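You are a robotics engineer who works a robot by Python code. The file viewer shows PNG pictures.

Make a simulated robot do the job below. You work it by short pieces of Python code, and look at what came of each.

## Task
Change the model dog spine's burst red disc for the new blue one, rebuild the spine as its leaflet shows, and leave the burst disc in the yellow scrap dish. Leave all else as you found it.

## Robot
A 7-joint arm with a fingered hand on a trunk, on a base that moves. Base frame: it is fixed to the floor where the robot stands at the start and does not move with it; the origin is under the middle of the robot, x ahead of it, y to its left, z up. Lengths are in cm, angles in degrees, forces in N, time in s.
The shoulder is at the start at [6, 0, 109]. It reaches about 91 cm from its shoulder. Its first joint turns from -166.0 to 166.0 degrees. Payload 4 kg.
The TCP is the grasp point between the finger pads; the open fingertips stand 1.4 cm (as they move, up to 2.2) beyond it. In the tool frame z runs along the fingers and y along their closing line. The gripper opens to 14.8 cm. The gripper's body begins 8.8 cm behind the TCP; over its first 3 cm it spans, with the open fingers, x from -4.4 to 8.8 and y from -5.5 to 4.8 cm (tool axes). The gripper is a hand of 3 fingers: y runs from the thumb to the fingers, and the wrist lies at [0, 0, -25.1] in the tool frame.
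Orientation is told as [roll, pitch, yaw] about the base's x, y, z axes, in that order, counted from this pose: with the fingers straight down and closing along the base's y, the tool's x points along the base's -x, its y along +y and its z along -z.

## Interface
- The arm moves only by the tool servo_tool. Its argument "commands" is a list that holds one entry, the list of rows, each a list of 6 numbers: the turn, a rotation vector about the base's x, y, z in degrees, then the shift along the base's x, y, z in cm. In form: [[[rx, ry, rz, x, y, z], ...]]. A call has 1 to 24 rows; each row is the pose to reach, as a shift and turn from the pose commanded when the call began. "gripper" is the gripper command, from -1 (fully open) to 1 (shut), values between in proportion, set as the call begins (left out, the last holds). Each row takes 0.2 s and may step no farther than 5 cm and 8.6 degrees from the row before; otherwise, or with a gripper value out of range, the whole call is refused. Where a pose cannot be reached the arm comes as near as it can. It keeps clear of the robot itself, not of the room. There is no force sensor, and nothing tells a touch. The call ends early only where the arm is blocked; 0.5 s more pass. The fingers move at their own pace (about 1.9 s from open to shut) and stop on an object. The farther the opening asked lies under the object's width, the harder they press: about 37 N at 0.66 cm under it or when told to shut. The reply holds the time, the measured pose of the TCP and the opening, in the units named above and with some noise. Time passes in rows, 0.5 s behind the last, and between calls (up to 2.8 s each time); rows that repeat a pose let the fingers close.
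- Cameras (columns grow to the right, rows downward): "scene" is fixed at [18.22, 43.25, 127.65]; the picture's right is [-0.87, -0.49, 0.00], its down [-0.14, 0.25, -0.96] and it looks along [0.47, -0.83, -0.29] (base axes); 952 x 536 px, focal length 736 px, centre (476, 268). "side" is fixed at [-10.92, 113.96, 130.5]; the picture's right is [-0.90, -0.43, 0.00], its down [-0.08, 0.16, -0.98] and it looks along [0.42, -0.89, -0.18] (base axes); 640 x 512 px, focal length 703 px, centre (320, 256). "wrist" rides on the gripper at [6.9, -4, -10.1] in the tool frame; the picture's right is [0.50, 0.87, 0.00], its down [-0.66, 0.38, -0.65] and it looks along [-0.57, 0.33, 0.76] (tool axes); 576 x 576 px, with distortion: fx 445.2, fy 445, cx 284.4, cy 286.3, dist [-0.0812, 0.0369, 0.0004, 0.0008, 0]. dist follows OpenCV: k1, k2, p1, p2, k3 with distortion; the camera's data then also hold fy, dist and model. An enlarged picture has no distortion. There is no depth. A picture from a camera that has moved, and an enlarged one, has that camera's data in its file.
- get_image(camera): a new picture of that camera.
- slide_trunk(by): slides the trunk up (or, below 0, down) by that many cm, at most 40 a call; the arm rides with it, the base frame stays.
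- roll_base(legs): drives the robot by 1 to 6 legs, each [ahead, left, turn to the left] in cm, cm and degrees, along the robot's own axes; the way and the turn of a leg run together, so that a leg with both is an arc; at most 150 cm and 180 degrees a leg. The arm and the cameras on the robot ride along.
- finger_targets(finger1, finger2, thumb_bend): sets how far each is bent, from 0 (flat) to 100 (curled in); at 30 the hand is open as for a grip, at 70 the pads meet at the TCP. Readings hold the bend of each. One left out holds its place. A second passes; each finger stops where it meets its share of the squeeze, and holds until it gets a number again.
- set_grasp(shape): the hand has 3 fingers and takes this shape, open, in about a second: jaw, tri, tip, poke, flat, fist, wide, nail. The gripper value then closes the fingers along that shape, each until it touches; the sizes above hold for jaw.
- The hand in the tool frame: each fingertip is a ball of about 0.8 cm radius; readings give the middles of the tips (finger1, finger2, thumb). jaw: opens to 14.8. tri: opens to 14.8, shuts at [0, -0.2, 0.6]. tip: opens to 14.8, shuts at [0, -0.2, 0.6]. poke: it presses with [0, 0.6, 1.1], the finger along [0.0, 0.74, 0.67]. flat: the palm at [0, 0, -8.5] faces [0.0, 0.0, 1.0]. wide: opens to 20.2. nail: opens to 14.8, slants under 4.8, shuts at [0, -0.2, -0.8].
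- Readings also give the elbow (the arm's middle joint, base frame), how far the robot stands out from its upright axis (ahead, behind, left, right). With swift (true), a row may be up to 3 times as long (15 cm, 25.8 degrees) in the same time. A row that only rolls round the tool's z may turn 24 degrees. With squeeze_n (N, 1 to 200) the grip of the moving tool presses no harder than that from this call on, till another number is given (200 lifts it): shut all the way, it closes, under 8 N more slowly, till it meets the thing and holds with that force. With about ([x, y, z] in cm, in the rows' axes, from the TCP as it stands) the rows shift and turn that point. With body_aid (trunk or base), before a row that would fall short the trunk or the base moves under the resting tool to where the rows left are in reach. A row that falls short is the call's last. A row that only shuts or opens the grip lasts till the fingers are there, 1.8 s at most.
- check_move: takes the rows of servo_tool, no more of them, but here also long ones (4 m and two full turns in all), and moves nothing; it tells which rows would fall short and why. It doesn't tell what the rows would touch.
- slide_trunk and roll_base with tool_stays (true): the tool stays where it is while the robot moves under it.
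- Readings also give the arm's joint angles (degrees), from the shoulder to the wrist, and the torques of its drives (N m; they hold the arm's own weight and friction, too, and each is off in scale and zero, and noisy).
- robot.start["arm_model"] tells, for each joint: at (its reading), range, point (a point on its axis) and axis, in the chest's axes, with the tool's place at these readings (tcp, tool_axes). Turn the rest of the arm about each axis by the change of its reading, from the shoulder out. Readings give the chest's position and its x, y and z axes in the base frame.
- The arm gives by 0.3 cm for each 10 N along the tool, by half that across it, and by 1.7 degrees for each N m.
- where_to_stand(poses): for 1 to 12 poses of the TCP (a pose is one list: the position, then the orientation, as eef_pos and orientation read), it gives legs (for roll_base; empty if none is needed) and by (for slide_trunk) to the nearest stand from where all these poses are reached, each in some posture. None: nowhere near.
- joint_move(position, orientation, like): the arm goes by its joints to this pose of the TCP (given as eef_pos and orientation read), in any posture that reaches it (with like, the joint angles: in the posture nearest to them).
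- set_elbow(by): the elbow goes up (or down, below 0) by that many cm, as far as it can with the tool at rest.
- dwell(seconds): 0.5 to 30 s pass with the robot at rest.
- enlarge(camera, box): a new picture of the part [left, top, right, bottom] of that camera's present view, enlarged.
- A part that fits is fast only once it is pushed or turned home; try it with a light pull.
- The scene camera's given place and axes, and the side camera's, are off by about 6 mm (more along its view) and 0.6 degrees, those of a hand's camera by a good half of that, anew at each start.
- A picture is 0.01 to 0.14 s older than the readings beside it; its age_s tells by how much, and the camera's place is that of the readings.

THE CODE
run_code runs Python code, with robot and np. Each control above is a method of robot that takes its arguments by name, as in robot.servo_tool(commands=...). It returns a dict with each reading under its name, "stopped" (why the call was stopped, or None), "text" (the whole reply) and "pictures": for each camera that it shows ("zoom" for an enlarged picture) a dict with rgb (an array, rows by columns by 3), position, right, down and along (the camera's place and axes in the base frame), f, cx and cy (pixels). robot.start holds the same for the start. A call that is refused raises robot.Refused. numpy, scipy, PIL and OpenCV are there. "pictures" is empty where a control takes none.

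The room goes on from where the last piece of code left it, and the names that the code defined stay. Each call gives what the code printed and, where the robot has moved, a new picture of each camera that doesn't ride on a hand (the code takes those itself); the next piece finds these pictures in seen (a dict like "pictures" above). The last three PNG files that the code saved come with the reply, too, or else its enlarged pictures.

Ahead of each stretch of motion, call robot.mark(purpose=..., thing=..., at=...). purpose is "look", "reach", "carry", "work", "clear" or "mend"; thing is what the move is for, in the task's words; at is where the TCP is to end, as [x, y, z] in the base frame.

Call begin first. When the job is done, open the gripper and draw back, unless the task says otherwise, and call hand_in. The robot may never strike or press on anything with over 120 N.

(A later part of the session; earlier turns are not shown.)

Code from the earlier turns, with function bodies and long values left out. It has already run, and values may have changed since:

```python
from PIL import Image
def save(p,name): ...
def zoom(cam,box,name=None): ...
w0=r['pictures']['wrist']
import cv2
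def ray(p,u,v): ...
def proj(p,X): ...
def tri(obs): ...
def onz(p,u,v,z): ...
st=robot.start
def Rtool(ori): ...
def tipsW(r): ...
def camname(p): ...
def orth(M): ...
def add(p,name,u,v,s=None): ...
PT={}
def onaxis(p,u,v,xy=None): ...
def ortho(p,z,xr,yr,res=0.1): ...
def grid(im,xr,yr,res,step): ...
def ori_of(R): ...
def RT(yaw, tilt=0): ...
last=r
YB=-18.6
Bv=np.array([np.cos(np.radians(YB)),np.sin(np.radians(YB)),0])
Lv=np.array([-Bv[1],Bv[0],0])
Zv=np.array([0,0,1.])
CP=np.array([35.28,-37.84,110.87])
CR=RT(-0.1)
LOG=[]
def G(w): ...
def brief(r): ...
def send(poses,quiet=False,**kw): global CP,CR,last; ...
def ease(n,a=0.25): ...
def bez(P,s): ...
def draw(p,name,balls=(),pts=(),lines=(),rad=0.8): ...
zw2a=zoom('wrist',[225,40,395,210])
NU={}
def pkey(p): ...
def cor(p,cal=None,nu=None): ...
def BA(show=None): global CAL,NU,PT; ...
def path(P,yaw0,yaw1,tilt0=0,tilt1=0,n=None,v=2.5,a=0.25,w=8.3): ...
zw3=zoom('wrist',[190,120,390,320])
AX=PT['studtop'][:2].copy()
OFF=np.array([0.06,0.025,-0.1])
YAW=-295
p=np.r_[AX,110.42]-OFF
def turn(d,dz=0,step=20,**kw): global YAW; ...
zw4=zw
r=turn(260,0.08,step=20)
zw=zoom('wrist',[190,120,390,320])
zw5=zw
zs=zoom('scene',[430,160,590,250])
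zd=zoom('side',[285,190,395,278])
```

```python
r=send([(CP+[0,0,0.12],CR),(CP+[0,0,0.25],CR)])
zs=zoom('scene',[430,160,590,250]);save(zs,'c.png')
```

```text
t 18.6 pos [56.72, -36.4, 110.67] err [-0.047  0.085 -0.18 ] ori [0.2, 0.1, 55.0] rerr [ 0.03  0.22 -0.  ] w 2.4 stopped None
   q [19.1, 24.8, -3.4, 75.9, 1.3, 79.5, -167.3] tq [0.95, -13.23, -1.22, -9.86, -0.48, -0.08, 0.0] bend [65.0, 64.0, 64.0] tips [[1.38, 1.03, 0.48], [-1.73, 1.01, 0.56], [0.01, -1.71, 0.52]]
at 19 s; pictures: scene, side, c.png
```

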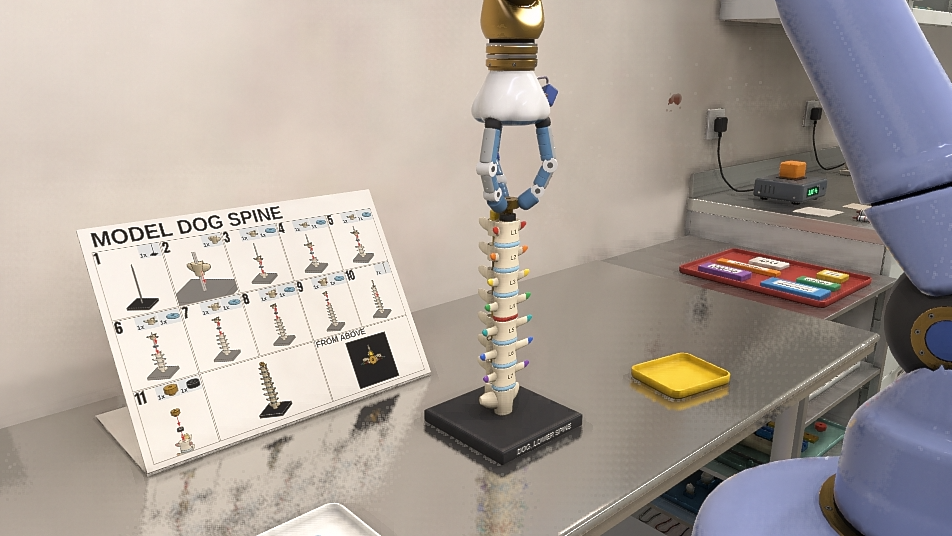

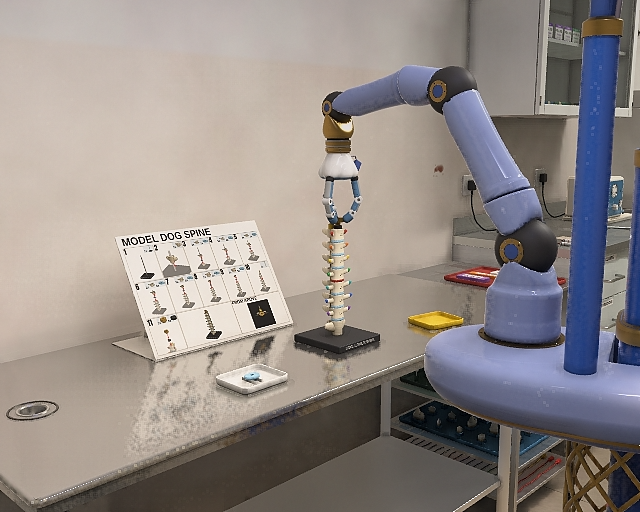

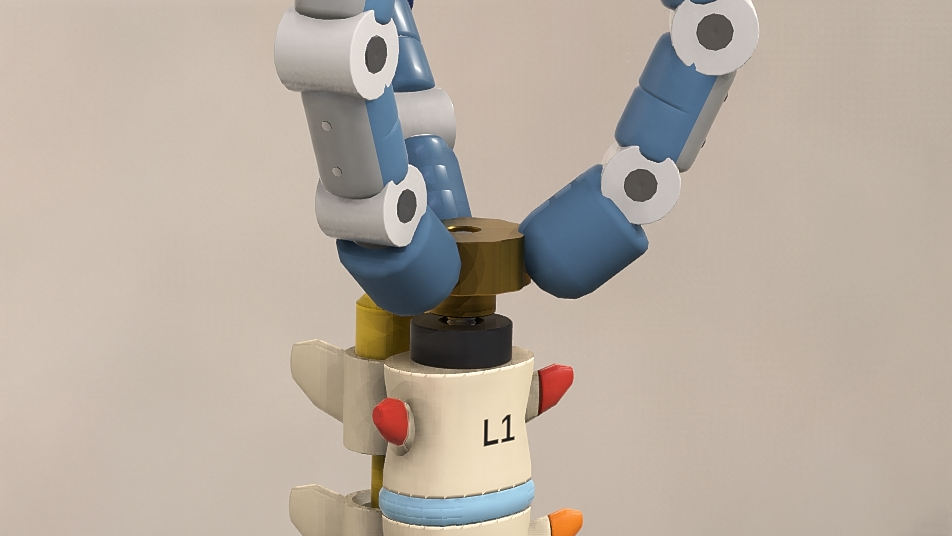

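```python
def stroke_rows(d,p0,p1,y0,step=23.5,a=0.12):
    n=2
    while np.abs(np.diff(np.r_[0,ease(n,a)])*d).max()>step: n+=1
    return [(p0+(p1-p0)*s,RT(y0+d*s)) for s in ease(n,a)]
def restroke(d,z0,dz,sq=12,wopen=4.4):
    """open, wind back by -d, grip at height z0, turn by d while rising dz"""
    global YAW
    p=np.r_[AX,z0]-OFF
    # hold while the fingers open, then roll back
    r=send([(CP.copy(),CR),(p,CR)]+stroke_rows(-d,p,p,YAW),gripper=G(wopen),quiet=True);YAW-=d
    if r['stopped']: return r
    r=send([(p,CR)],gripper=1,squeeze_n=sq)
    r=send(stroke_rows(d,p,p+[0,0,dz],YAW,step=20));YAW+=d
    return r
r=restroke(345,110.5,0.3)
zs=zoom('scene',[430,160,590,250]);save(zs,'c.png')
zw=zoom('wrist',[190,120,390,320]);draw(zw,'b.png',pts=[PT['studtop'],PT['L1l'],PT['L1r'],PT['head']])
```

```text
t 25.0 pos [56.74, -36.46, 110.55] err [-0.027  0.025 -0.05 ] ori [0.1, -0.2, 70.2] rerr [0.22 0.03 0.2 ] w 2.45 stopped None
   q [-18.5, 40.8, -70.2, 76.1, 38.1, 88.2, 152.2] tq [-0.27, -10.19, -4.46, -5.87, 0.09, -0.13, -0.05] bend [65.0, 62.0, 64.0] tips [[1.55, 0.93, 0.55], [-1.89, 1.19, 0.59], [0.0, -1.94, 0.58]]
t 29.5 pos [56.78, -36.58, 110.62] err [ 0.013 -0.095 -0.28 ] ori [0.4, 0.1, 55.4] rerr [0.15 0.39 0.4 ] w 2.26 stopped None
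   q [19.8, 25.0, -2.7, 75.3, 1.2, 80.1, -167.9] tq [-0.95, -12.6, 0.11, -9.78, 0.23, -1.19, 0.02] bend [66.0, 62.0, 64.0] tips [[1.41, 0.78, 0.58], [-2.03, 1.15, 0.61], [-0.02, -1.84, 0.53]]
at 29 s; pictures: scene, side, c.png, b.png
```

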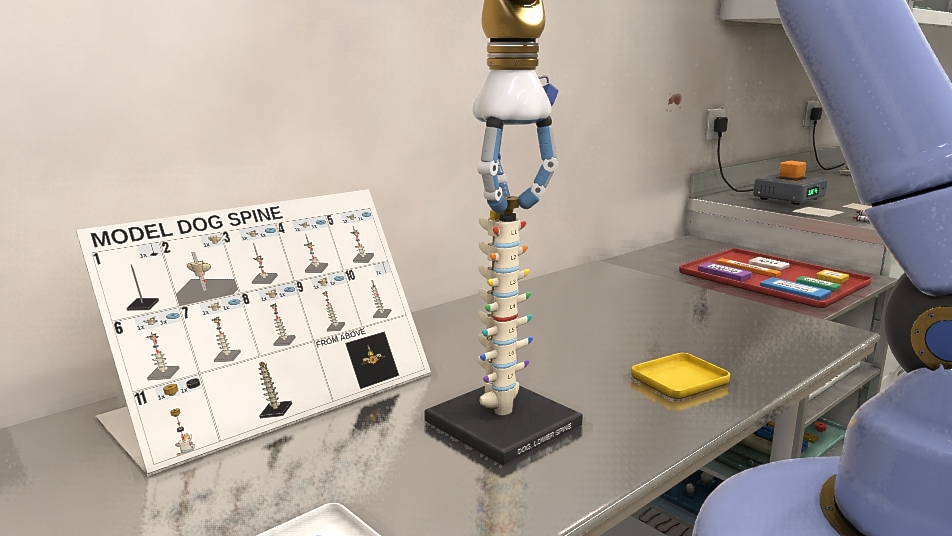

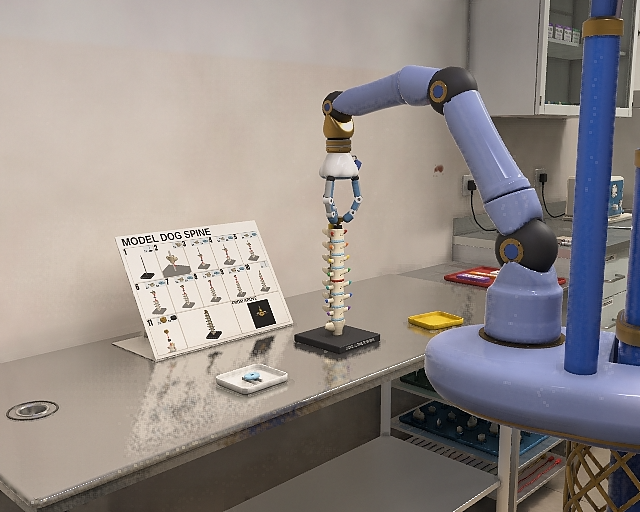

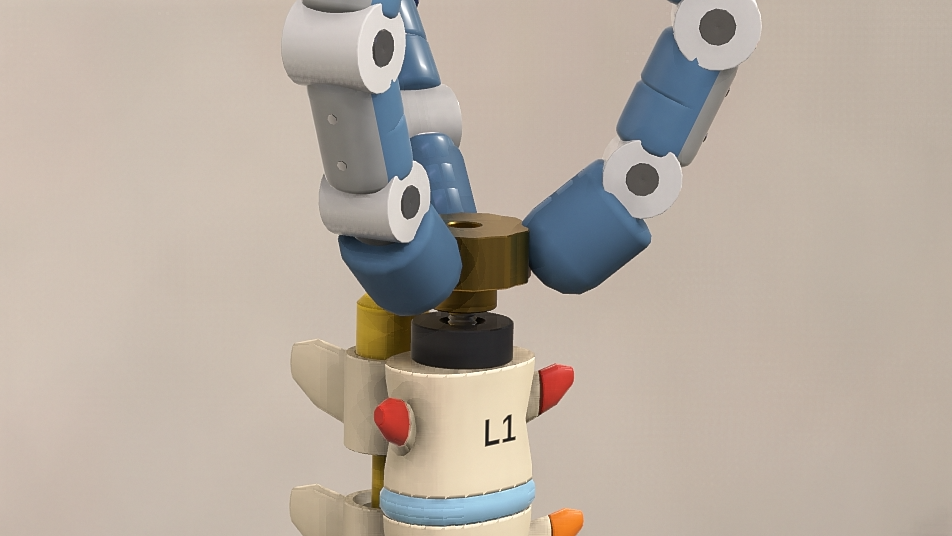

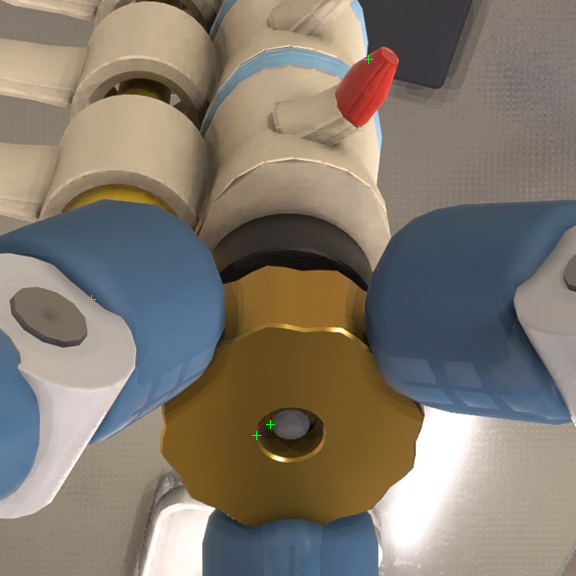

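```python
r=restroke(345,110.55,0.32,sq=10)
zs=zoom('scene',[430,160,590,250]);save(zs,'c.png')
```

```text
t 35.8 pos [56.69, -36.57, 110.53] err [-0.077 -0.085 -0.12 ] ori [0.0, 0.0, 70.2] rerr [0.  0.  0.2] w 2.36 stopped None
   q [-18.6, 40.4, -70.1, 76.0, 37.7, 88.3, 152.4] tq [-0.24, -10.2, -4.21, -6.19, 0.12, -0.21, -0.07] bend [65.0, 63.0, 64.0] tips [[1.46, 0.88, 0.58], [-1.87, 1.17, 0.56], [-0.03, -1.88, 0.58]]
t 40.2 pos [56.72, -36.35, 110.75] err [-0.047  0.135 -0.22 ] ori [-0.1, 0.0, 55.4] rerr [-0.06 -0.08  0.4 ] w 2.36 stopped None
   q [20.1, 24.6, -2.0, 75.8, 0.8, 79.6, -167.5] tq [-0.07, -13.33, -0.49, -10.68, -0.08, -0.62, 0.01] bend [65.0, 63.0, 64.0] tips [[1.46, 0.88, 0.58], [-1.79, 1.09, 0.64], [0.04, -1.79, 0.45]]
at 40 s; pictures: scene, side, c.png
```

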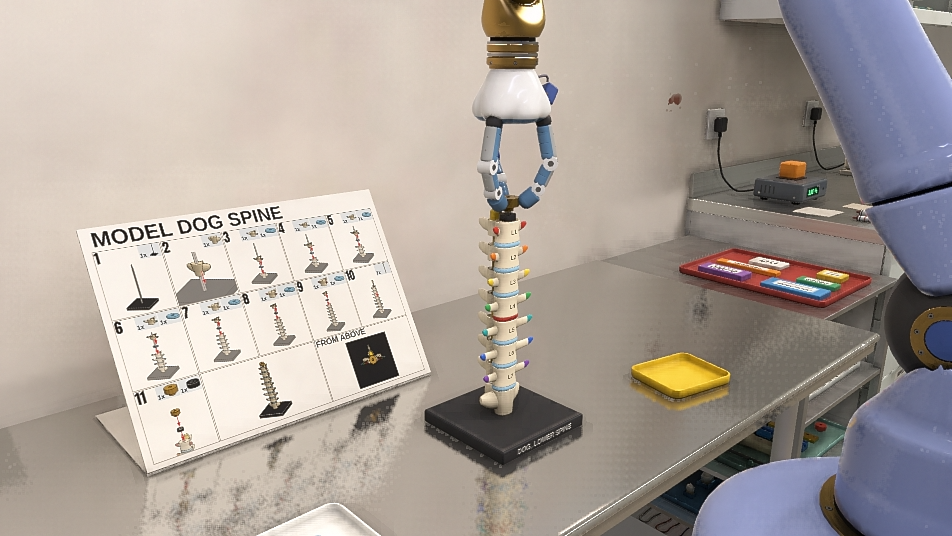

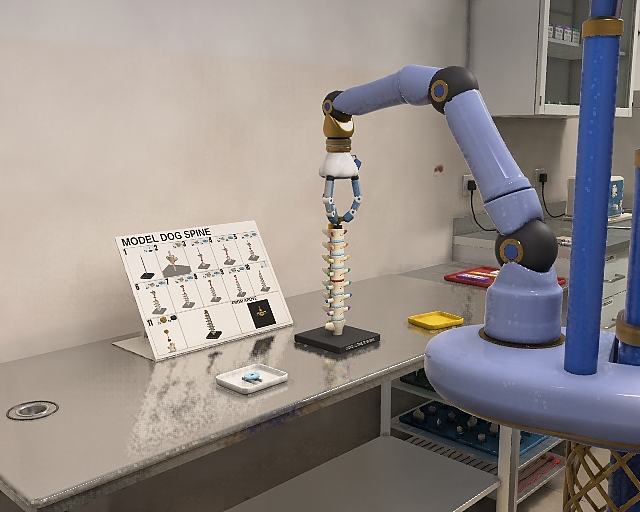

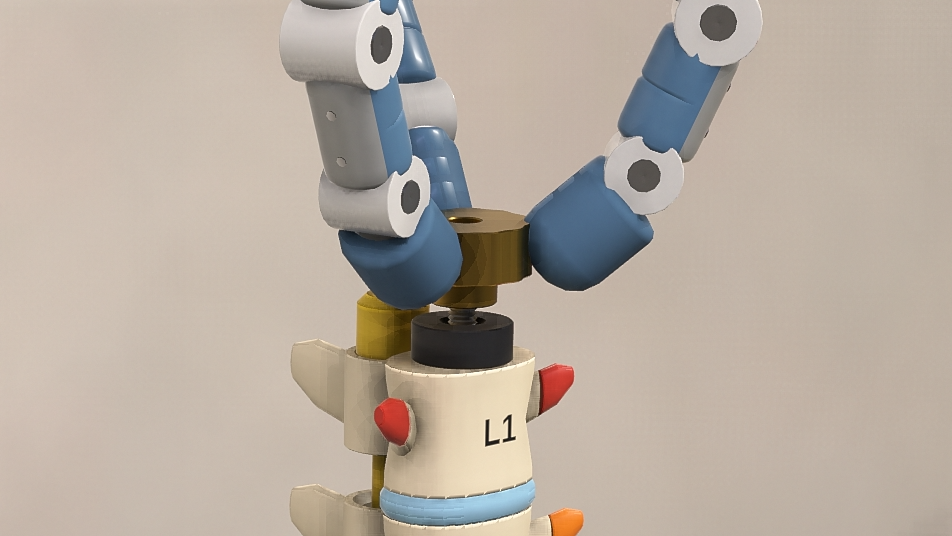

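```python
def nut_top(z):
    im=z['rgb'].astype(int)[60:330,474:500]
    m=(im[...,0]-im[...,2]>45)&(im[...,0]<190)&(im[...,2]<70)
    rows=np.where(m.mean(1)>0.6)[0]
    return rows[0]+60
prev=nut_top(zs);print(prev)
z0=110.65;NS=3
for i in range(3):
    r=restroke(345,z0,0.32,sq=10);NS+=1
    zs=zoom('scene',[430,160,590,250]);t=nut_top(zs);print('stroke',NS,'top',t,'rise',(prev-t)*0.0213)
    tq=r['joint torques']
    if r['stopped'] or prev-t>8 or prev-t<2 or tq[3]>-8.9: prev=t;break
    prev=t;z0+=0.1
save(zs,'c.png')
```

```text
232
t 47.7 pos [56.83, -36.64, 110.67] err [ 0.063 -0.155 -0.08 ] ori [0.1, 0.0, 70.2] rerr [0.03 0.09 0.2 ] w 2.51 stopped None
   q [-18.5, 40.8, -70.4, 75.7, 38.0, 88.7, 152.5] tq [1.32, -10.64, -5.11, -6.68, -0.4, -0.72, -0.05] bend [65.0, 63.0, 63.0] tips [[1.64, 0.87, 0.52], [-1.76, 1.14, 0.64], [-0.01, -1.93, 0.52]]
t 52.2 pos [56.79, -36.3, 110.95] err [ 0.023  0.185 -0.12 ] ori [0.0, 0.0, 55.5] rerr [0.  0.  0.5] w 2.38 stopped None
   q [19.6, 24.8, -2.8, 75.3, 1.3, 80.1, -167.9] tq [2.04, -12.2, -1.8, -10.08, -0.97, -0.6, -0.09] bend [65.0, 63.0, 64.0] tips [[1.49, 1.03, 0.6], [-1.85, 1.02, 0.66], [-0.02, -1.86, 0.41]]
stroke 4 top 228 rise 0.0852
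t 58.6 pos [56.74, -36.68, 110.92] err [-0.027 -0.195  0.07 ] ori [-0.1, -0.1, 70.3] rerr [ 0.06 -0.13  0.3 ] w 2.25 stopped None
   q [-18.1, 39.9, -69.2, 75.8, 37.0, 88.1, 152.8] tq [-0.5, -9.8, -4.03, -5.74, 0.07, 0.15, -0.01] bend [65.0, 62.0, 64.0] tips [[1.54, 0.77, 0.68], [-2.03, 1.12, 0.59], [-0.05, -1.9, 0.6]]
t 63.1 pos [56.82, -36.69, 111.1] err [ 0.053 -0.205 -0.07 ] ori [0.1, 0.2, 55.2] rerr [-0.11  0.2   0.2 ] w 2.17 stopped None
   q [20.1, 24.8, -2.2, 74.9, 0.9, 80.4, -167.4] tq [-1.07, -10.71, 0.11, -7.91, 0.3, -0.34, -0.02] bend [66.0, 62.0, 65.0] tips [[1.3, 0.9, 0.45], [-2.07, 1.13, 0.57], [-0.02, -1.67, 0.64]]
stroke 5 top 210 rise 0.38339999999999996
at 63 s; pictures: scene, side, c.png
```

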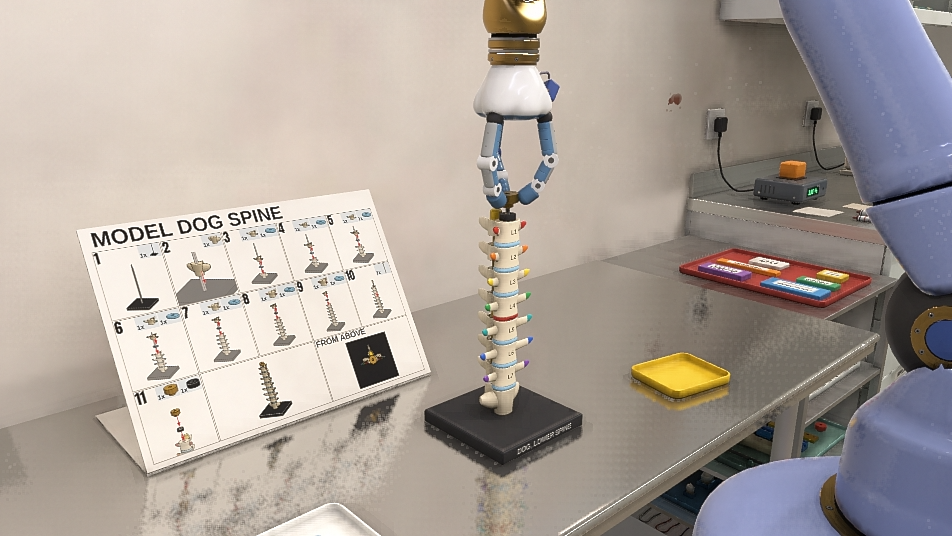

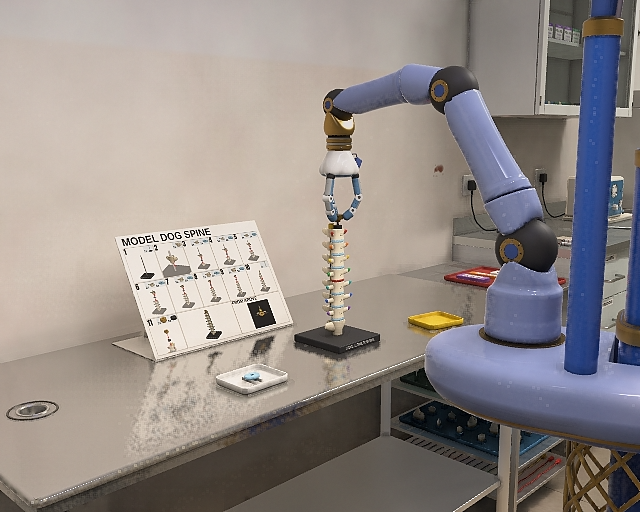

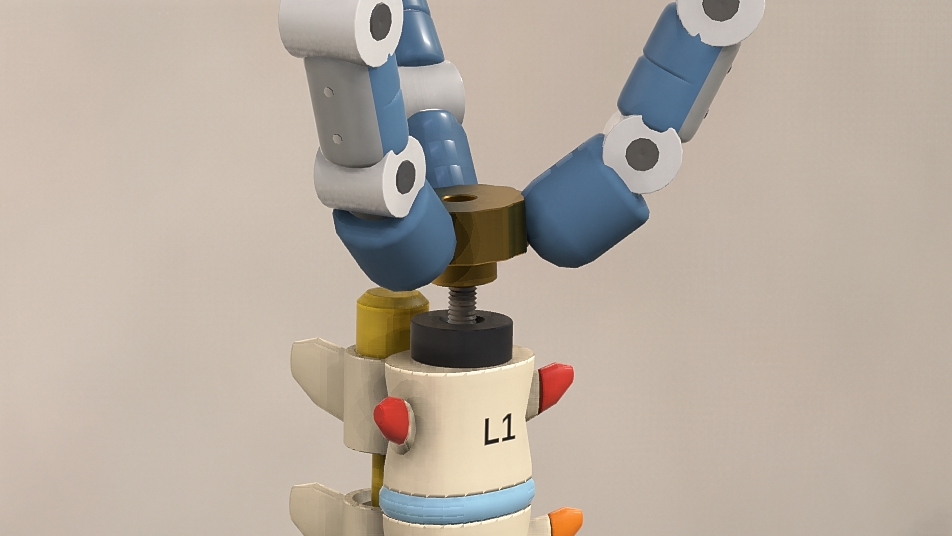

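```python
def W(b,l,z=0): return b*Bv+l*Lv+z*Zv
def BL(X): X=np.array(X,float);return np.array([X[:2]@Bv[:2],X[:2]@Lv[:2],X[2] if len(X)>2 else 0])
ZT=80.0
NUT=W(53,-3)
robot.mark(purpose='carry',thing='brass nut of the spine',at=[NUT[0],NUT[1],81.9])
p0=CP.copy()
r=send([(p0+[0,0,d],CR) for d in (0.3,0.8,1.5,2.3,3.0)])
zs=zoom('scene',[430,140,590,230]);save(zs,'c.png')
zw=zoom('wrist',[190,120,390,320]);save(zw,'b.png')
```

```text
t 64.5 pos [56.75, -36.69, 114.19] err [-0.017 -0.205  0.02 ] ori [0.1, 0.1, 55.0] rerr [-0.02  0.14 -0.  ] w 2.16 stopped None
   q [20.2, 24.7, -2.1, 69.7, 0.8, 85.7, -167.2] tq [0.23, -10.51, -0.39, -7.83, 0.04, 0.1, -0.06] bend [66.0, 62.0, 65.0] tips [[1.4, 0.8, 0.47], [-2.01, 1.2, 0.57], [-0.02, -1.67, 0.64]]
at 65 s; pictures: scene, side, c.png, b.png
```

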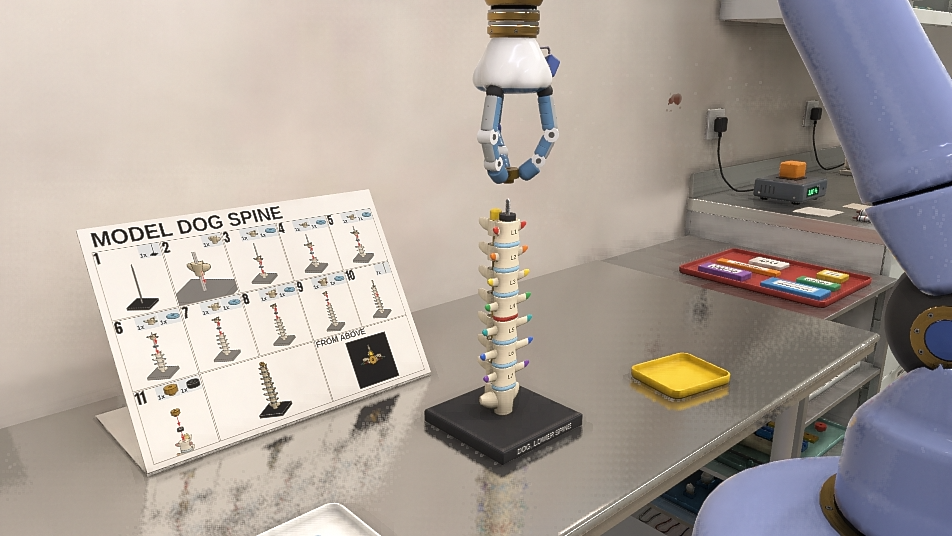

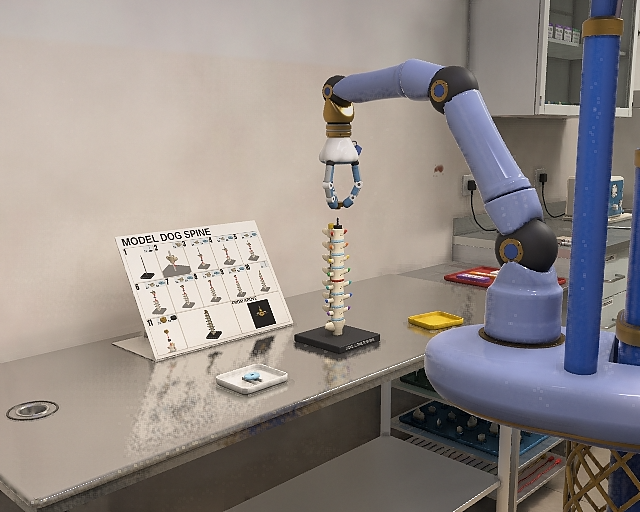

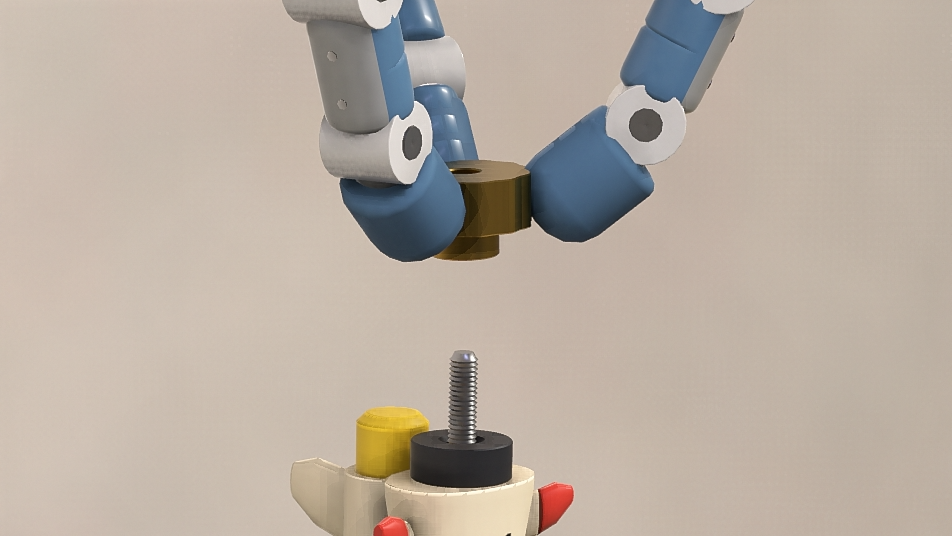

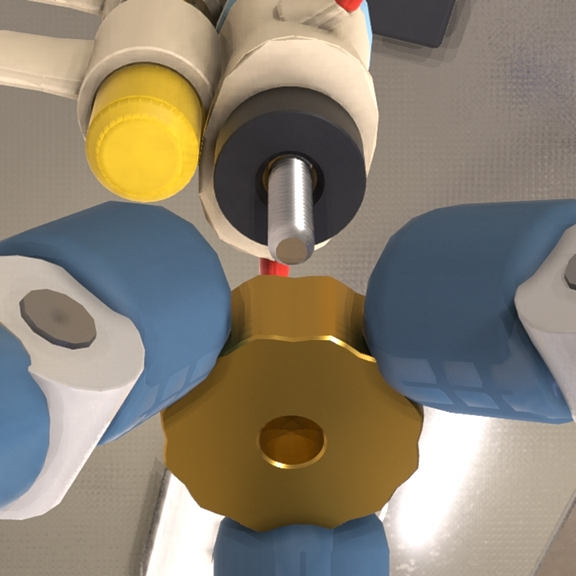

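```python
UF=np.array([[0.866,0.5,0],[-0.866,0.5,0],[0,-1.,0]])
def hand_spheres(rs):
    S=[]
    for u,r_ in zip(UF,rs):
        tip=u*r_+[0,0,0.6];dj=u*np.interp(r_,[0,1.9,3.8,8.2,12],[2.1,3.75,5.35,7.7,10.3])+[0,0,np.interp(r_,[0,1.9,3.8,8.2],[-0.3,-0.75,-1.0,-1.3])]
        mj=u*np.interp(r_,[0,1.9,3.8,8.2,12],[5,5.6,6.3,6.9,8])+[0,0,-4.2];b=u*3.7+[0,0,-8.3]
        S.append(np.r_[tip,0.9])
        for a,c in((tip,dj),(dj,mj),(mj,b)):
            for t in(0.33,0.66,1): S.append(np.r_[a+(c-a)*t,1.15])
    for a in np.arange(0,360,20): S.append([3.6*np.cos(np.radians(a)),3.6*np.sin(np.radians(a)),-9.9,1.3])
    S+=[[0,0,-12.5,4.0],[0,0,-17,3.6],[0,0,-21,4],[0,0,-25,5],[7.7,-4.5,-11.2,2.3],[5.5,-3.2,-11.2,1.2]]
    return np.array(S,float)
def spine_spheres(top=107.6):
    S=[];A=np.r_[AX,0]
    for z in np.arange(82,110.1,0.3): S.append(np.r_[A+[0,0,z],0.45 if z<107.5 else 0.3])
    for z in np.arange(82,top-0.9,0.5): S.append(np.r_[A+[0,0,z],1.6]);S.append(np.r_[A+2.1*Bv+[0,0,z],1.0])
    for z in np.arange(107.6,86,-3.2):
        if z>top+0.1: continue
        for s in(-1,1):
            for t in np.linspace(1.8,min(2.7+(107.6-z)*0.14,4.5),5): S.append(np.r_[A+s*t*Lv-0.18*t*Bv+[0,0,z-0.9],0.45])
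        for t in(3.4,4.0,4.6): S.append(np.r_[A+t*Bv+[0,0,z-0.6],0.6])
    return np.array(S)
def clear(poses,rs,top=107.6,extra=None):
    H=hand_spheres(rs);O=spine_spheres(top)
    if extra is not None: H=np.vstack([H,extra])
    out=[]
    for p,R in poses:
        C=p+H[:,:3]@R.T
        D=np.linalg.norm(C[:,None]-O[None,:,:3],axis=2)-H[:,3:4]-O[None,:,3]
        out.append((D.min(),(C[:,2]-H[:,3]).min()-ZT))
    out=np.array(out);print('clear spine',out[:,0].round(1),'min over table',out[:,1].min().round(2));return out
tgt=NUT+[0,0,83.2]
ps=path([CP,CP+(tgt-CP)*[0.5,0.5,0]+[0,0,1],tgt*[1,1,0]+[0,0,114],tgt*[1,1,0]+[0,0,100],tgt],YAW,-30,v=3.5)
clear(ps,[1.9]*3);print(len(ps))
r=send(ps);YAW=-30
zs=zoom('scene',[390,440,560,536]);draw(zs,'c.png',balls=tipsW(r))
zd=zoom('side',[260,330,370,418]);draw(zd,'b.png',balls=tipsW(r))
```

```text
clear spine [ 2.8  2.7  2.8  3.3  4.2  5.1  6.   7.   7.4  7.8  8.1  8.3  8.7  9.3  9.7 10.1 10.   9.7  9.5  9.4  9.4] min over table 1.7
21
t 69.2 pos [49.37, -19.95, 83.19] err [ 0.095 -0.202 -0.01 ] ori [0.0, 0.4, -29.9] rerr [0.2  0.35 0.1 ] w 2.16 stopped None
   q [-3.0, 32.6, -6.5, 120.4, 7.6, 27.7, -69.4] tq [-0.18, -10.43, -0.67, -4.15, -0.04, -0.04, -0.09] bend [66.0, 62.0, 65.0] tips [[1.36, 0.89, 0.49], [-2.01, 1.2, 0.57], [-0.02, -1.67, 0.64]]
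at 69 s; pictures: scene, side, c.png, b.png
```

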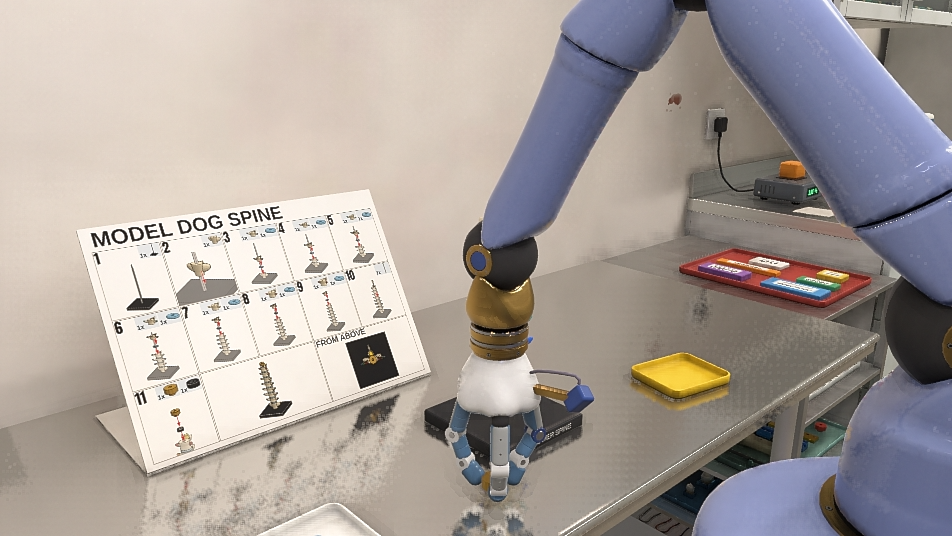

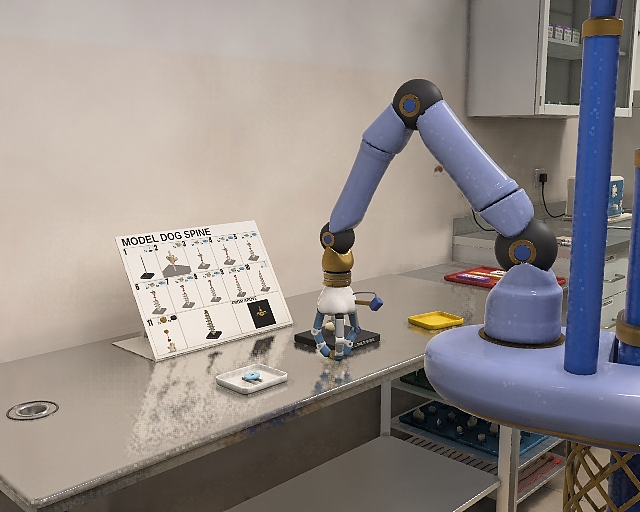

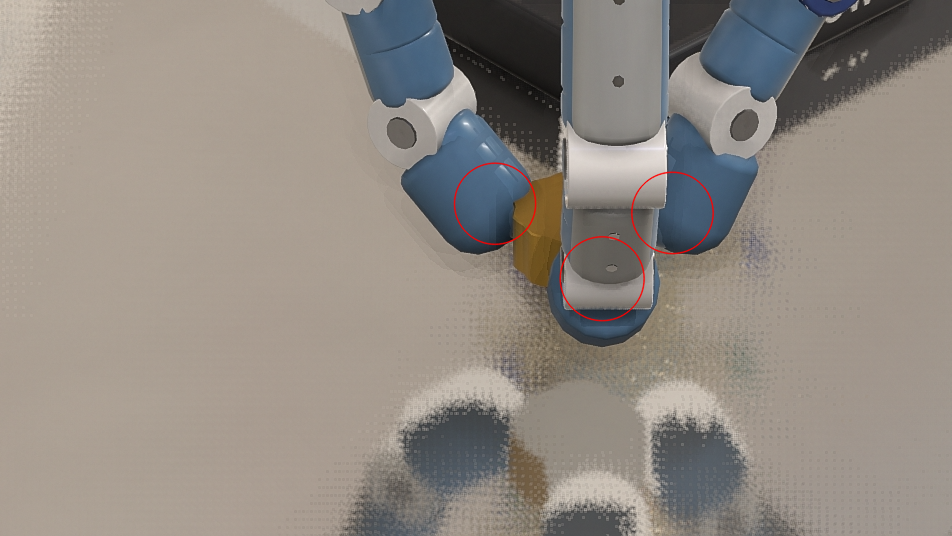

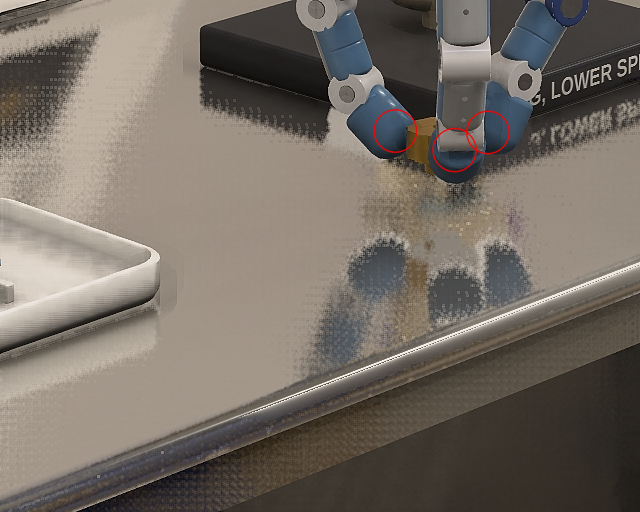

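```python
for cp,cr,rr in LOG:
    print(rr['time_s'],(np.array(rr['eef_pos'])-cp).round(2),rr['chest position'],rr['robot x, y, heading'],rr['chest axes'][0])
p0=CP.copy()
r=send([(p0*[1,1,0]+[0,0,z],CR) for z in (82.7,82.3,82.0,81.85)])
zd=zoom('side',[260,330,370,418]);draw(zd,'b.png',balls=tipsW(r))
zw=zoom('wrist',[190,120,390,320]);save(zw,'a.png')
```

```text
7.1 [ 0.03  0.   -0.1 ] [4.37, -18.26, 109.09] [4.12, -18.2, -0.0] [1.0, 0.0, -0.0001]
10.8 [ 0.08  0.04 -0.11] [4.42, -18.24, 108.97] [4.12, -18.2, -0.0] [1.0, 0.0, -0.0001]
12.1 [0.   0.01 0.04] [4.42, -18.24, 108.97] [4.12, -18.2, -0.0] [1.0, 0.0, -0.0001]
14.3 [ 0.14  0.2  -0.05] [4.39, -18.23, 108.94] [4.12, -18.2, -0.0] [1.0, 0.0, -0.0003]
17.7 [ 0.    0.05 -0.06] [4.35, -18.18, 109.01] [4.12, -18.2, -0.0] [1.0, 0.0, 0.0]
18.6 [-0.05  0.08 -0.18] [4.47, -18.19, 108.94] [4.12, -18.2, -0.0] [1.0, 0.0, -0.0006]
23.7 [-0.03  0.05 -0.02] [4.35, -18.1, 109.08] [4.12, -18.2, -0.0] [1.0, 0.0, 0.0]
25.0 [-0.03  0.02 -0.05] [4.37, -18.1, 109.08] [4.12, -18.2, -0.0] [1.0, -0.0001, -0.0002]
29.5 [ 0.01 -0.1  -0.28] [4.53, -18.34, 108.99] [4.12, -18.2, -0.0] [1.0, 0.0, 0.0]
34.5 [-0.07 -0.07 -0.07] [4.4, -18.21, 108.94] [4.12, -18.2, -0.0] [1.0, 0.0, -0.0002]
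35.8 [-0.08 -0.09 -0.12] [4.4, -18.22, 108.93] [4.12, -18.2, -0.0] [1.0, -0.0001, -0.0002]
40.2 [-0.05  0.13 -0.22] [4.4, -18.23, 108.98] [4.12, -18.2, -0.0] [1.0, 0.0, -0.0002]
45.5 [ 0.05 -0.15 -0.1 ] [4.41, -18.23, 109.15] [4.12, -18.2, -0.0] [1.0, 0.0, 0.0]
47.7 [ 0.06 -0.16 -0.08] [4.43, -18.2, 109.15] [4.12, -18.2, -0.0] [1.0, 0.0001, -0.0002]
52.2 [ 0.02  0.18 -0.12] [4.45, -18.19, 109.12] [4.12, -18.2, -0.0] [1.0, 0.0, -0.0004]
57.3 [ 0.   -0.15  0.07] [4.42, -18.22, 109.17] [4.12, -18.2, -0.0] [1.0, 0.0, -0.0001]
58.6 [-0.03 -0.2   0.07] [4.42, -18.24, 109.17] [4.12, -18.2, -0.0] [1.0, -0.0001, -0.0001]
63.1 [ 0.05 -0.21 -0.07] [4.42, -18.25, 109.13] [4.12, -18.2, -0.0] [1.0, 0.0, 0.0]
64.5 [-0.02 -0.21  0.02] [4.41, -18.23, 109.13] [4.12, -18.2, -0.0] [1.0, 0.0, 0.0]
69.2 [ 0.1  -0.2  -0.01] [4.41, -18.22, 109.1] [4.12, -18.2, -0.0] [1.0, 0.0, 0.0]
t 70.5 pos [49.28, -19.89, 81.87] err [ 0.005 -0.142  0.02 ] ori [0.0, 0.3, -29.8] rerr [0.15 0.26 0.2 ] w 2.2 stopped None
   q [-2.6, 34.6, -5.9, 120.5, 7.9, 25.5, -69.6] tq [-0.33, -10.2, -0.6, -3.54, -0.04, 0.2, 0.03] bend [66.0, 62.0, 65.0] tips [[1.36, 0.89, 0.49], [-1.91, 1.13, 0.57], [-0.02, -1.67, 0.64]]
at 70 s; pictures: scene, side, b.png, a.png
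```

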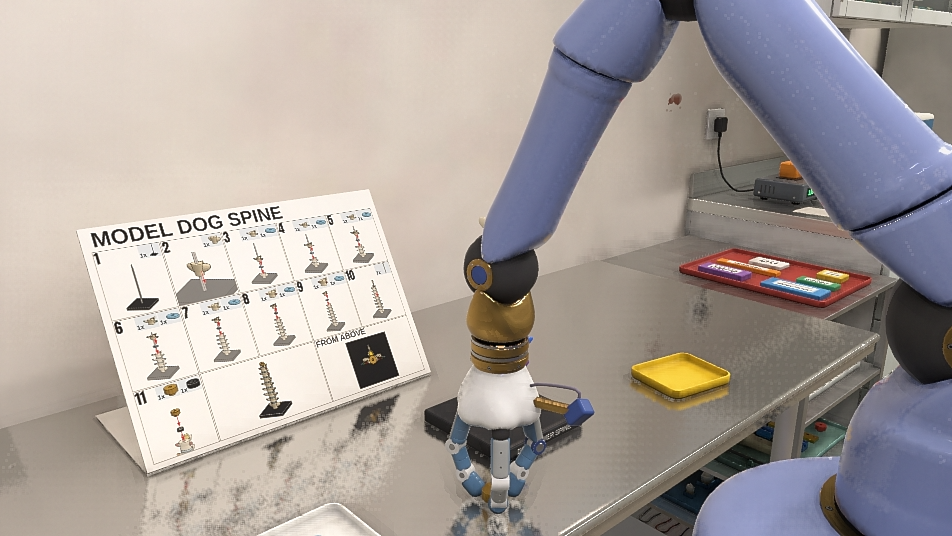

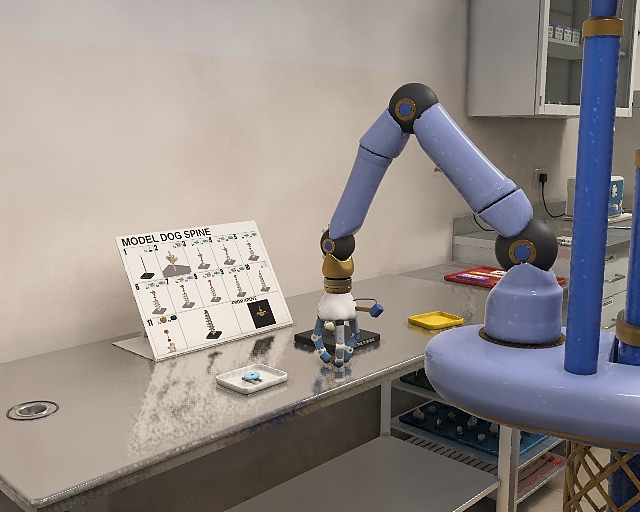

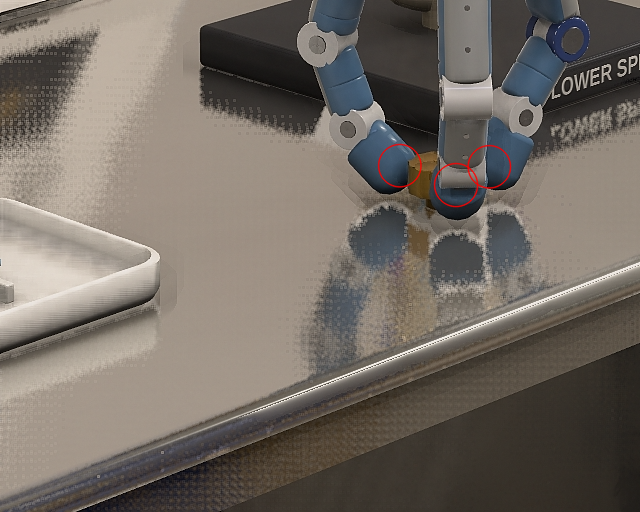

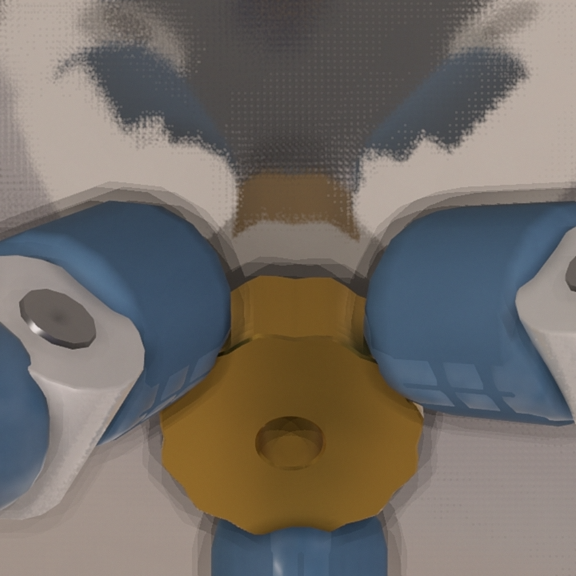

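```python
Y0=YB-90
NUTPOSE=(CP.copy(),YAW)
robot.mark(purpose='clear',thing='brass nut of the spine',at=list(CP+[0,0,2]))
r=send([(CP.copy(),CR)],gripper=G(4.3),quiet=True)
zw=zoom('wrist',[190,120,390,320]);save(zw,'a.png');zw_nutpark=zw
def transit(tgt,yaw,tilt=0,ztop=114,v=3.5,rs=[3]*3,top=107.6,extra=None,bias=(0,0,0)):
    """rise, cross, sink"""
    a=CP.copy();b=np.array(tgt,float)
    h=lambda p,z:np.r_[p[:2],z]
    P=[a,h(a,(a[2]+ztop)/2+1),h(a,ztop)+bias,h((a+b)/2,ztop+1)+bias,h(b,ztop+1),h(b,(b[2]+ztop)/2+1),b]
    ps=path(P,YAW,yaw,TILT,tilt,v=v);clear(ps,rs,top,extra);return ps
TILT=0
OFF=np.array([0.0,0.0,-0.03])
robot.mark(purpose='reach',thing='black spacer of the spine',at=[AX[0],AX[1],109.0])
ps=transit(np.r_[AX,112.6],Y0,ztop=117);print(len(ps))
r=send(ps);YAW=Y0
zw=zoom('wrist',[190,90,390,290]);draw(zw,'b.png',pts=[PT['studtop'],PT['L1l'],PT['L1r'],PT['head']]);zw6=zw
zs=zoom('scene',[430,160,590,250]);draw(zs,'c.png',balls=tipsW(r),pts=[PT['studtop']])
```

```text
clear spine [9.5 9.4 9.5 9.7 9.8 9.8 9.7 9.5 9.1 8.7 8.2 7.8 7.7 7.6 7.3 6.7 6.1 5.7 5.3 5.  4.8 4.6 4.5 4.3 4.  3.7 3.4 3.1 2.9 2.7 2.5 2.5] min over table 1.14
32
t 79.2 pos [56.91, -36.58, 112.61] err [ 0.083 -0.12   0.01 ] ori [0.0, -0.2, -108.7] rerr [-0.19  0.06 -0.1 ] w 4.25 stopped None
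   q [2.1, 27.0, -29.7, 72.1, 12.7, 84.1, -11.7] tq [-0.13, -10.23, -1.78, -7.03, 0.06, 0.05, -0.03] bend [59.0, 58.0, 59.0] tips [[2.48, 1.46, 0.62], [-2.6, 1.45, 0.65], [0.02, -3.0, 0.57]]
at 79 s; pictures: scene, side, a.png, b.png, c.png
```

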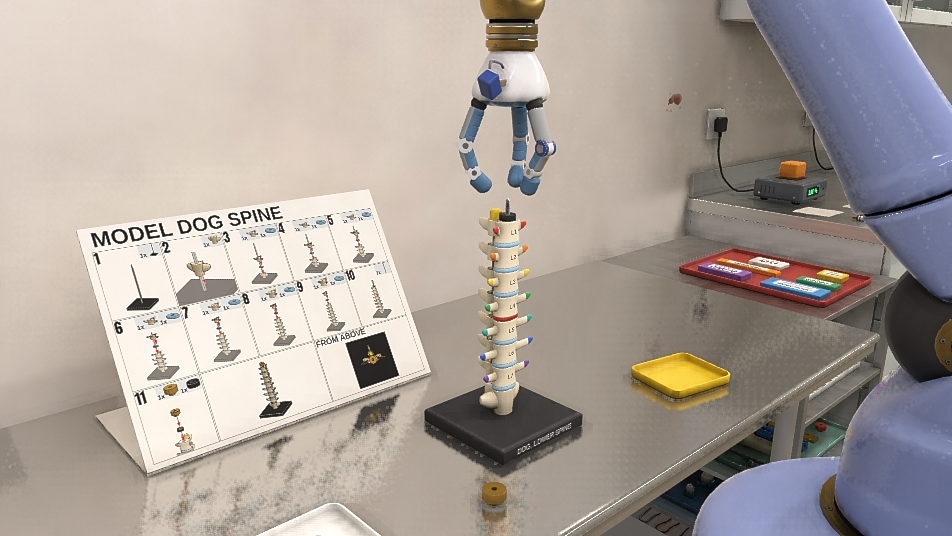

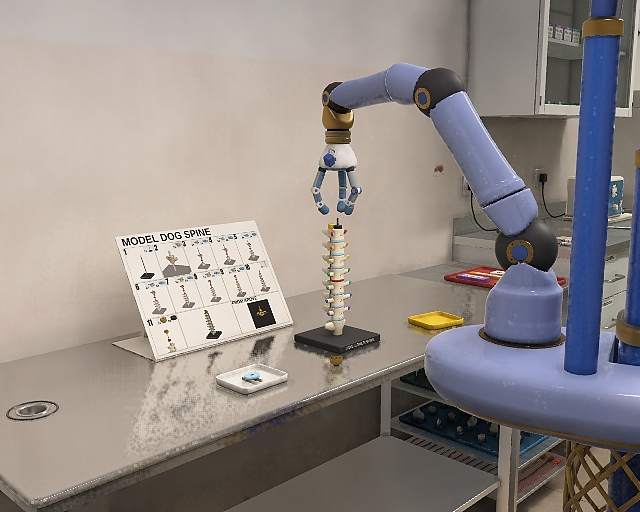

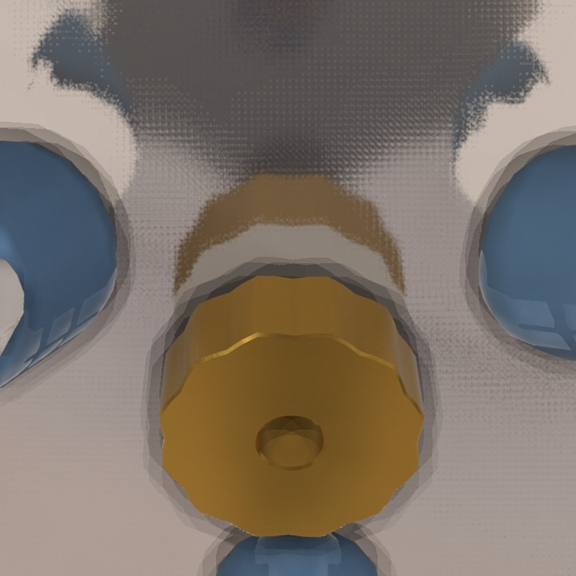

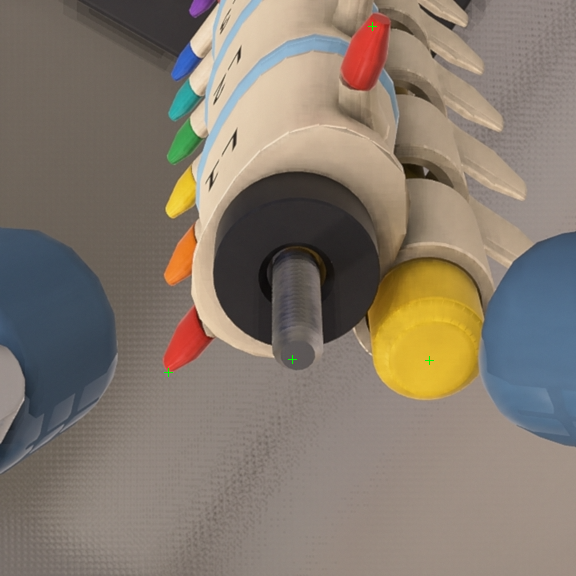

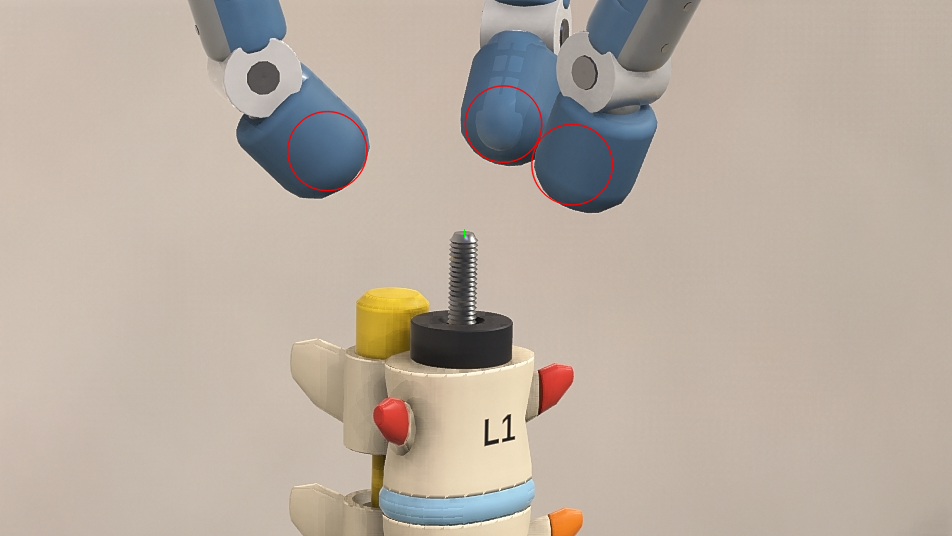

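```python
def rawcor(p): return cor(p,nu={})
def logof(p):
    # log entry that goes with a wrist picture
    best=min(LOG,key=lambda e:np.linalg.norm(np.array(e[2]['eef_pos'])+Rtool(e[2]['orientation'])@[6.9,-4,-10.1]-p['position'])+1e-6*(-e[2]['time_s']))
    return best
def cmdpic(p,e=None):
    """the picture, placed by the commanded position (and the measured turn)"""
    cp,cr,rr=logof(p) if e is None else e
    q=rawcor(p);q['position']=q['position']-(np.array(rr['eef_pos'])-cp);return q
for p,u,v in((zw2a,208,456),(zw3,304,420),(zw4,295,415),(zw5,299,424),(zw6,298,355)):
    e=logof(p)
    print(e[2]['time_s'],'meas',onz(rawcor(p),u,v,110.22)[:2],'cmd',onz(cmdpic(p),u,v,110.22)[:2],'cam in tool',Rtool(e[2]['orientation']).T@(p['position']-np.array(e[2]['eef_pos'])))
```

```text
7.1 meas [ 56.725 -36.487] cmd [ 56.651 -36.519] cam in tool [  6.697  -3.748 -10.243]
10.8 meas [ 56.83  -36.562] cmd [ 56.739 -36.519] cam in tool [  7.123  -4.024 -10.055]
14.3 meas [ 56.864 -36.458] cmd [ 56.682 -36.666] cam in tool [  6.904  -3.807 -10.06 ]
29.5 meas [ 56.657 -36.302] cmd [ 56.656 -35.985] cam in tool [  7.031  -3.904 -10.245]
79.2 meas [ 56.884 -36.392] cmd [ 56.799 -36.266] cam in tool [  6.786  -3.988 -10.254]
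at 79 s; pictures: none, as the robot has not moved
```

```python
R0=Rtool(st['orientation'])
MT=orth(R0.T@np.stack([w0['right'],w0['down'],w0['along']],1));print(MT.T)
MT=orth(np.array([[0.5,0.8660,0],[-0.6559,0.3787,-0.6531],[-0.5656,0.3265,0.7573]]).T)
MP=np.array([6.93,-4.0,-10.1]);print(R0.T@(w0['position']-np.array(st['eef_pos'])))
def placed(p,cp,cr):
    q=dict(p);q['position']=cp+cr@MP;q['right'],q['down'],q['along']=(cr@MT).T
    return cor(q,nu={})
def toolpic(p): return placed(p,np.zeros(3),np.eye(3))
for p,u,v,i in((zw2a,208,456,0),(zw3,304,420,1),(zw4,295,415,3),(zw5,299,424,4),(zw6,298,355,len(LOG)-1)):
    cp,cr,rr=LOG[i]
    print(rr['time_s'],'cmd',onz(placed(p,cp,cr),u,v,110.22)[:2],'reply',onz(placed(p,np.array(rr['eef_pos']),Rtool(rr['orientation'])),u,v,110.22)[:2],'pic',onz(rawcor(p),u,v,110.22)[:2])
for i in range(4):
    p=robot.get_image(camera='wrist')['pictures']['wrist'];print(p['position'],p['along'])
print(zw6['position'],CP+CR@MP)
```

```text
[[ 0.502  0.865 -0.   ]
 [-0.655  0.38  -0.653]
 [-0.565  0.328  0.757]]
[  6.983  -4.182 -10.16 ]
7.1 cmd [ 56.977 -36.226] reply [ 57.03  -36.195] pic [ 56.725 -36.487]
10.8 cmd [ 56.773 -36.32 ] reply [ 56.865 -36.364] pic [ 56.83  -36.562]
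14.3 cmd [ 56.761 -36.513] reply [ 56.943 -36.302] pic [ 56.864 -36.458]
17.7 cmd [ 56.712 -36.29 ] reply [ 56.71  -36.283] pic [ 56.657 -36.302]
79.2 cmd [ 56.812 -36.   ] reply [ 56.895 -36.134] pic [ 56.884 -36.392]
[ 55.32 -28.84 122.84] [ 0.128 -0.644 -0.754]
[ 55.32 -28.84 122.84] [ 0.128 -0.644 -0.754]
[ 55.32 -28.84 122.84] [ 0.128 -0.644 -0.754]
[ 55.32 -28.84 122.84] [ 0.128 -0.644 -0.754]
[ 55.32 -28.84 122.84] [ 55.246 -28.616 122.7  ]
at 79 s; pictures: none, as the robot has not moved
```

```python
MP=np.array([6.9,-4.0,-10.1])
def intool(p,u,v,zt): return onz(toolpic(p),u,v,zt)
print('nut held',intool(zw_nutpark,290,443,0.13))
for p,u,v,z in((zw3,287,422,0.28),(zw4,295,415,0.25),(zw5,299,424,0.3),(zw5,291,424,0.4)): print('stud while gripping',intool(p,u,v,z))
print('now',intool(zw6,298,355,2.38), CR@intool(zw6,298,355,2.38))
# fingertips against the wrist picture
w=robot.get_image(camera='wrist')['pictures']['wrist'];z=zoom('wrist',[150,140,430,420])
im=z['rgb'].copy();q=toolpic(z)
for X in np.array(last['fingertips']):
    uv=proj(q,X);d=(X-q['position'])@q['along'];cv2.circle(im,tuple(uv.round().astype(int)),int(0.8*q['f']/d),(255,0,0),1,cv2.LINE_AA)
uv=proj(q,np.array([[0,0,0],[0,0,6.]]));cv2.line(im,tuple(uv[0].round().astype(int)),tuple(uv[1].round().astype(int)),(0,255,0),1)
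Image.fromarray(im).save('a.png')
```

```text
nut held [-0.249  0.1    0.13 ]
stud while gripping [-0.13  -0.005  0.28 ]
stud while gripping [0.01  0.008 0.25 ]
stud while gripping [-0.104  0.123  0.3  ]
stud while gripping [-0.213  0.093  0.4  ]
now [ 0.4  -0.16  2.38] [-0.024  0.431 -2.38 ]
at 79 s; pictures: a.png
```

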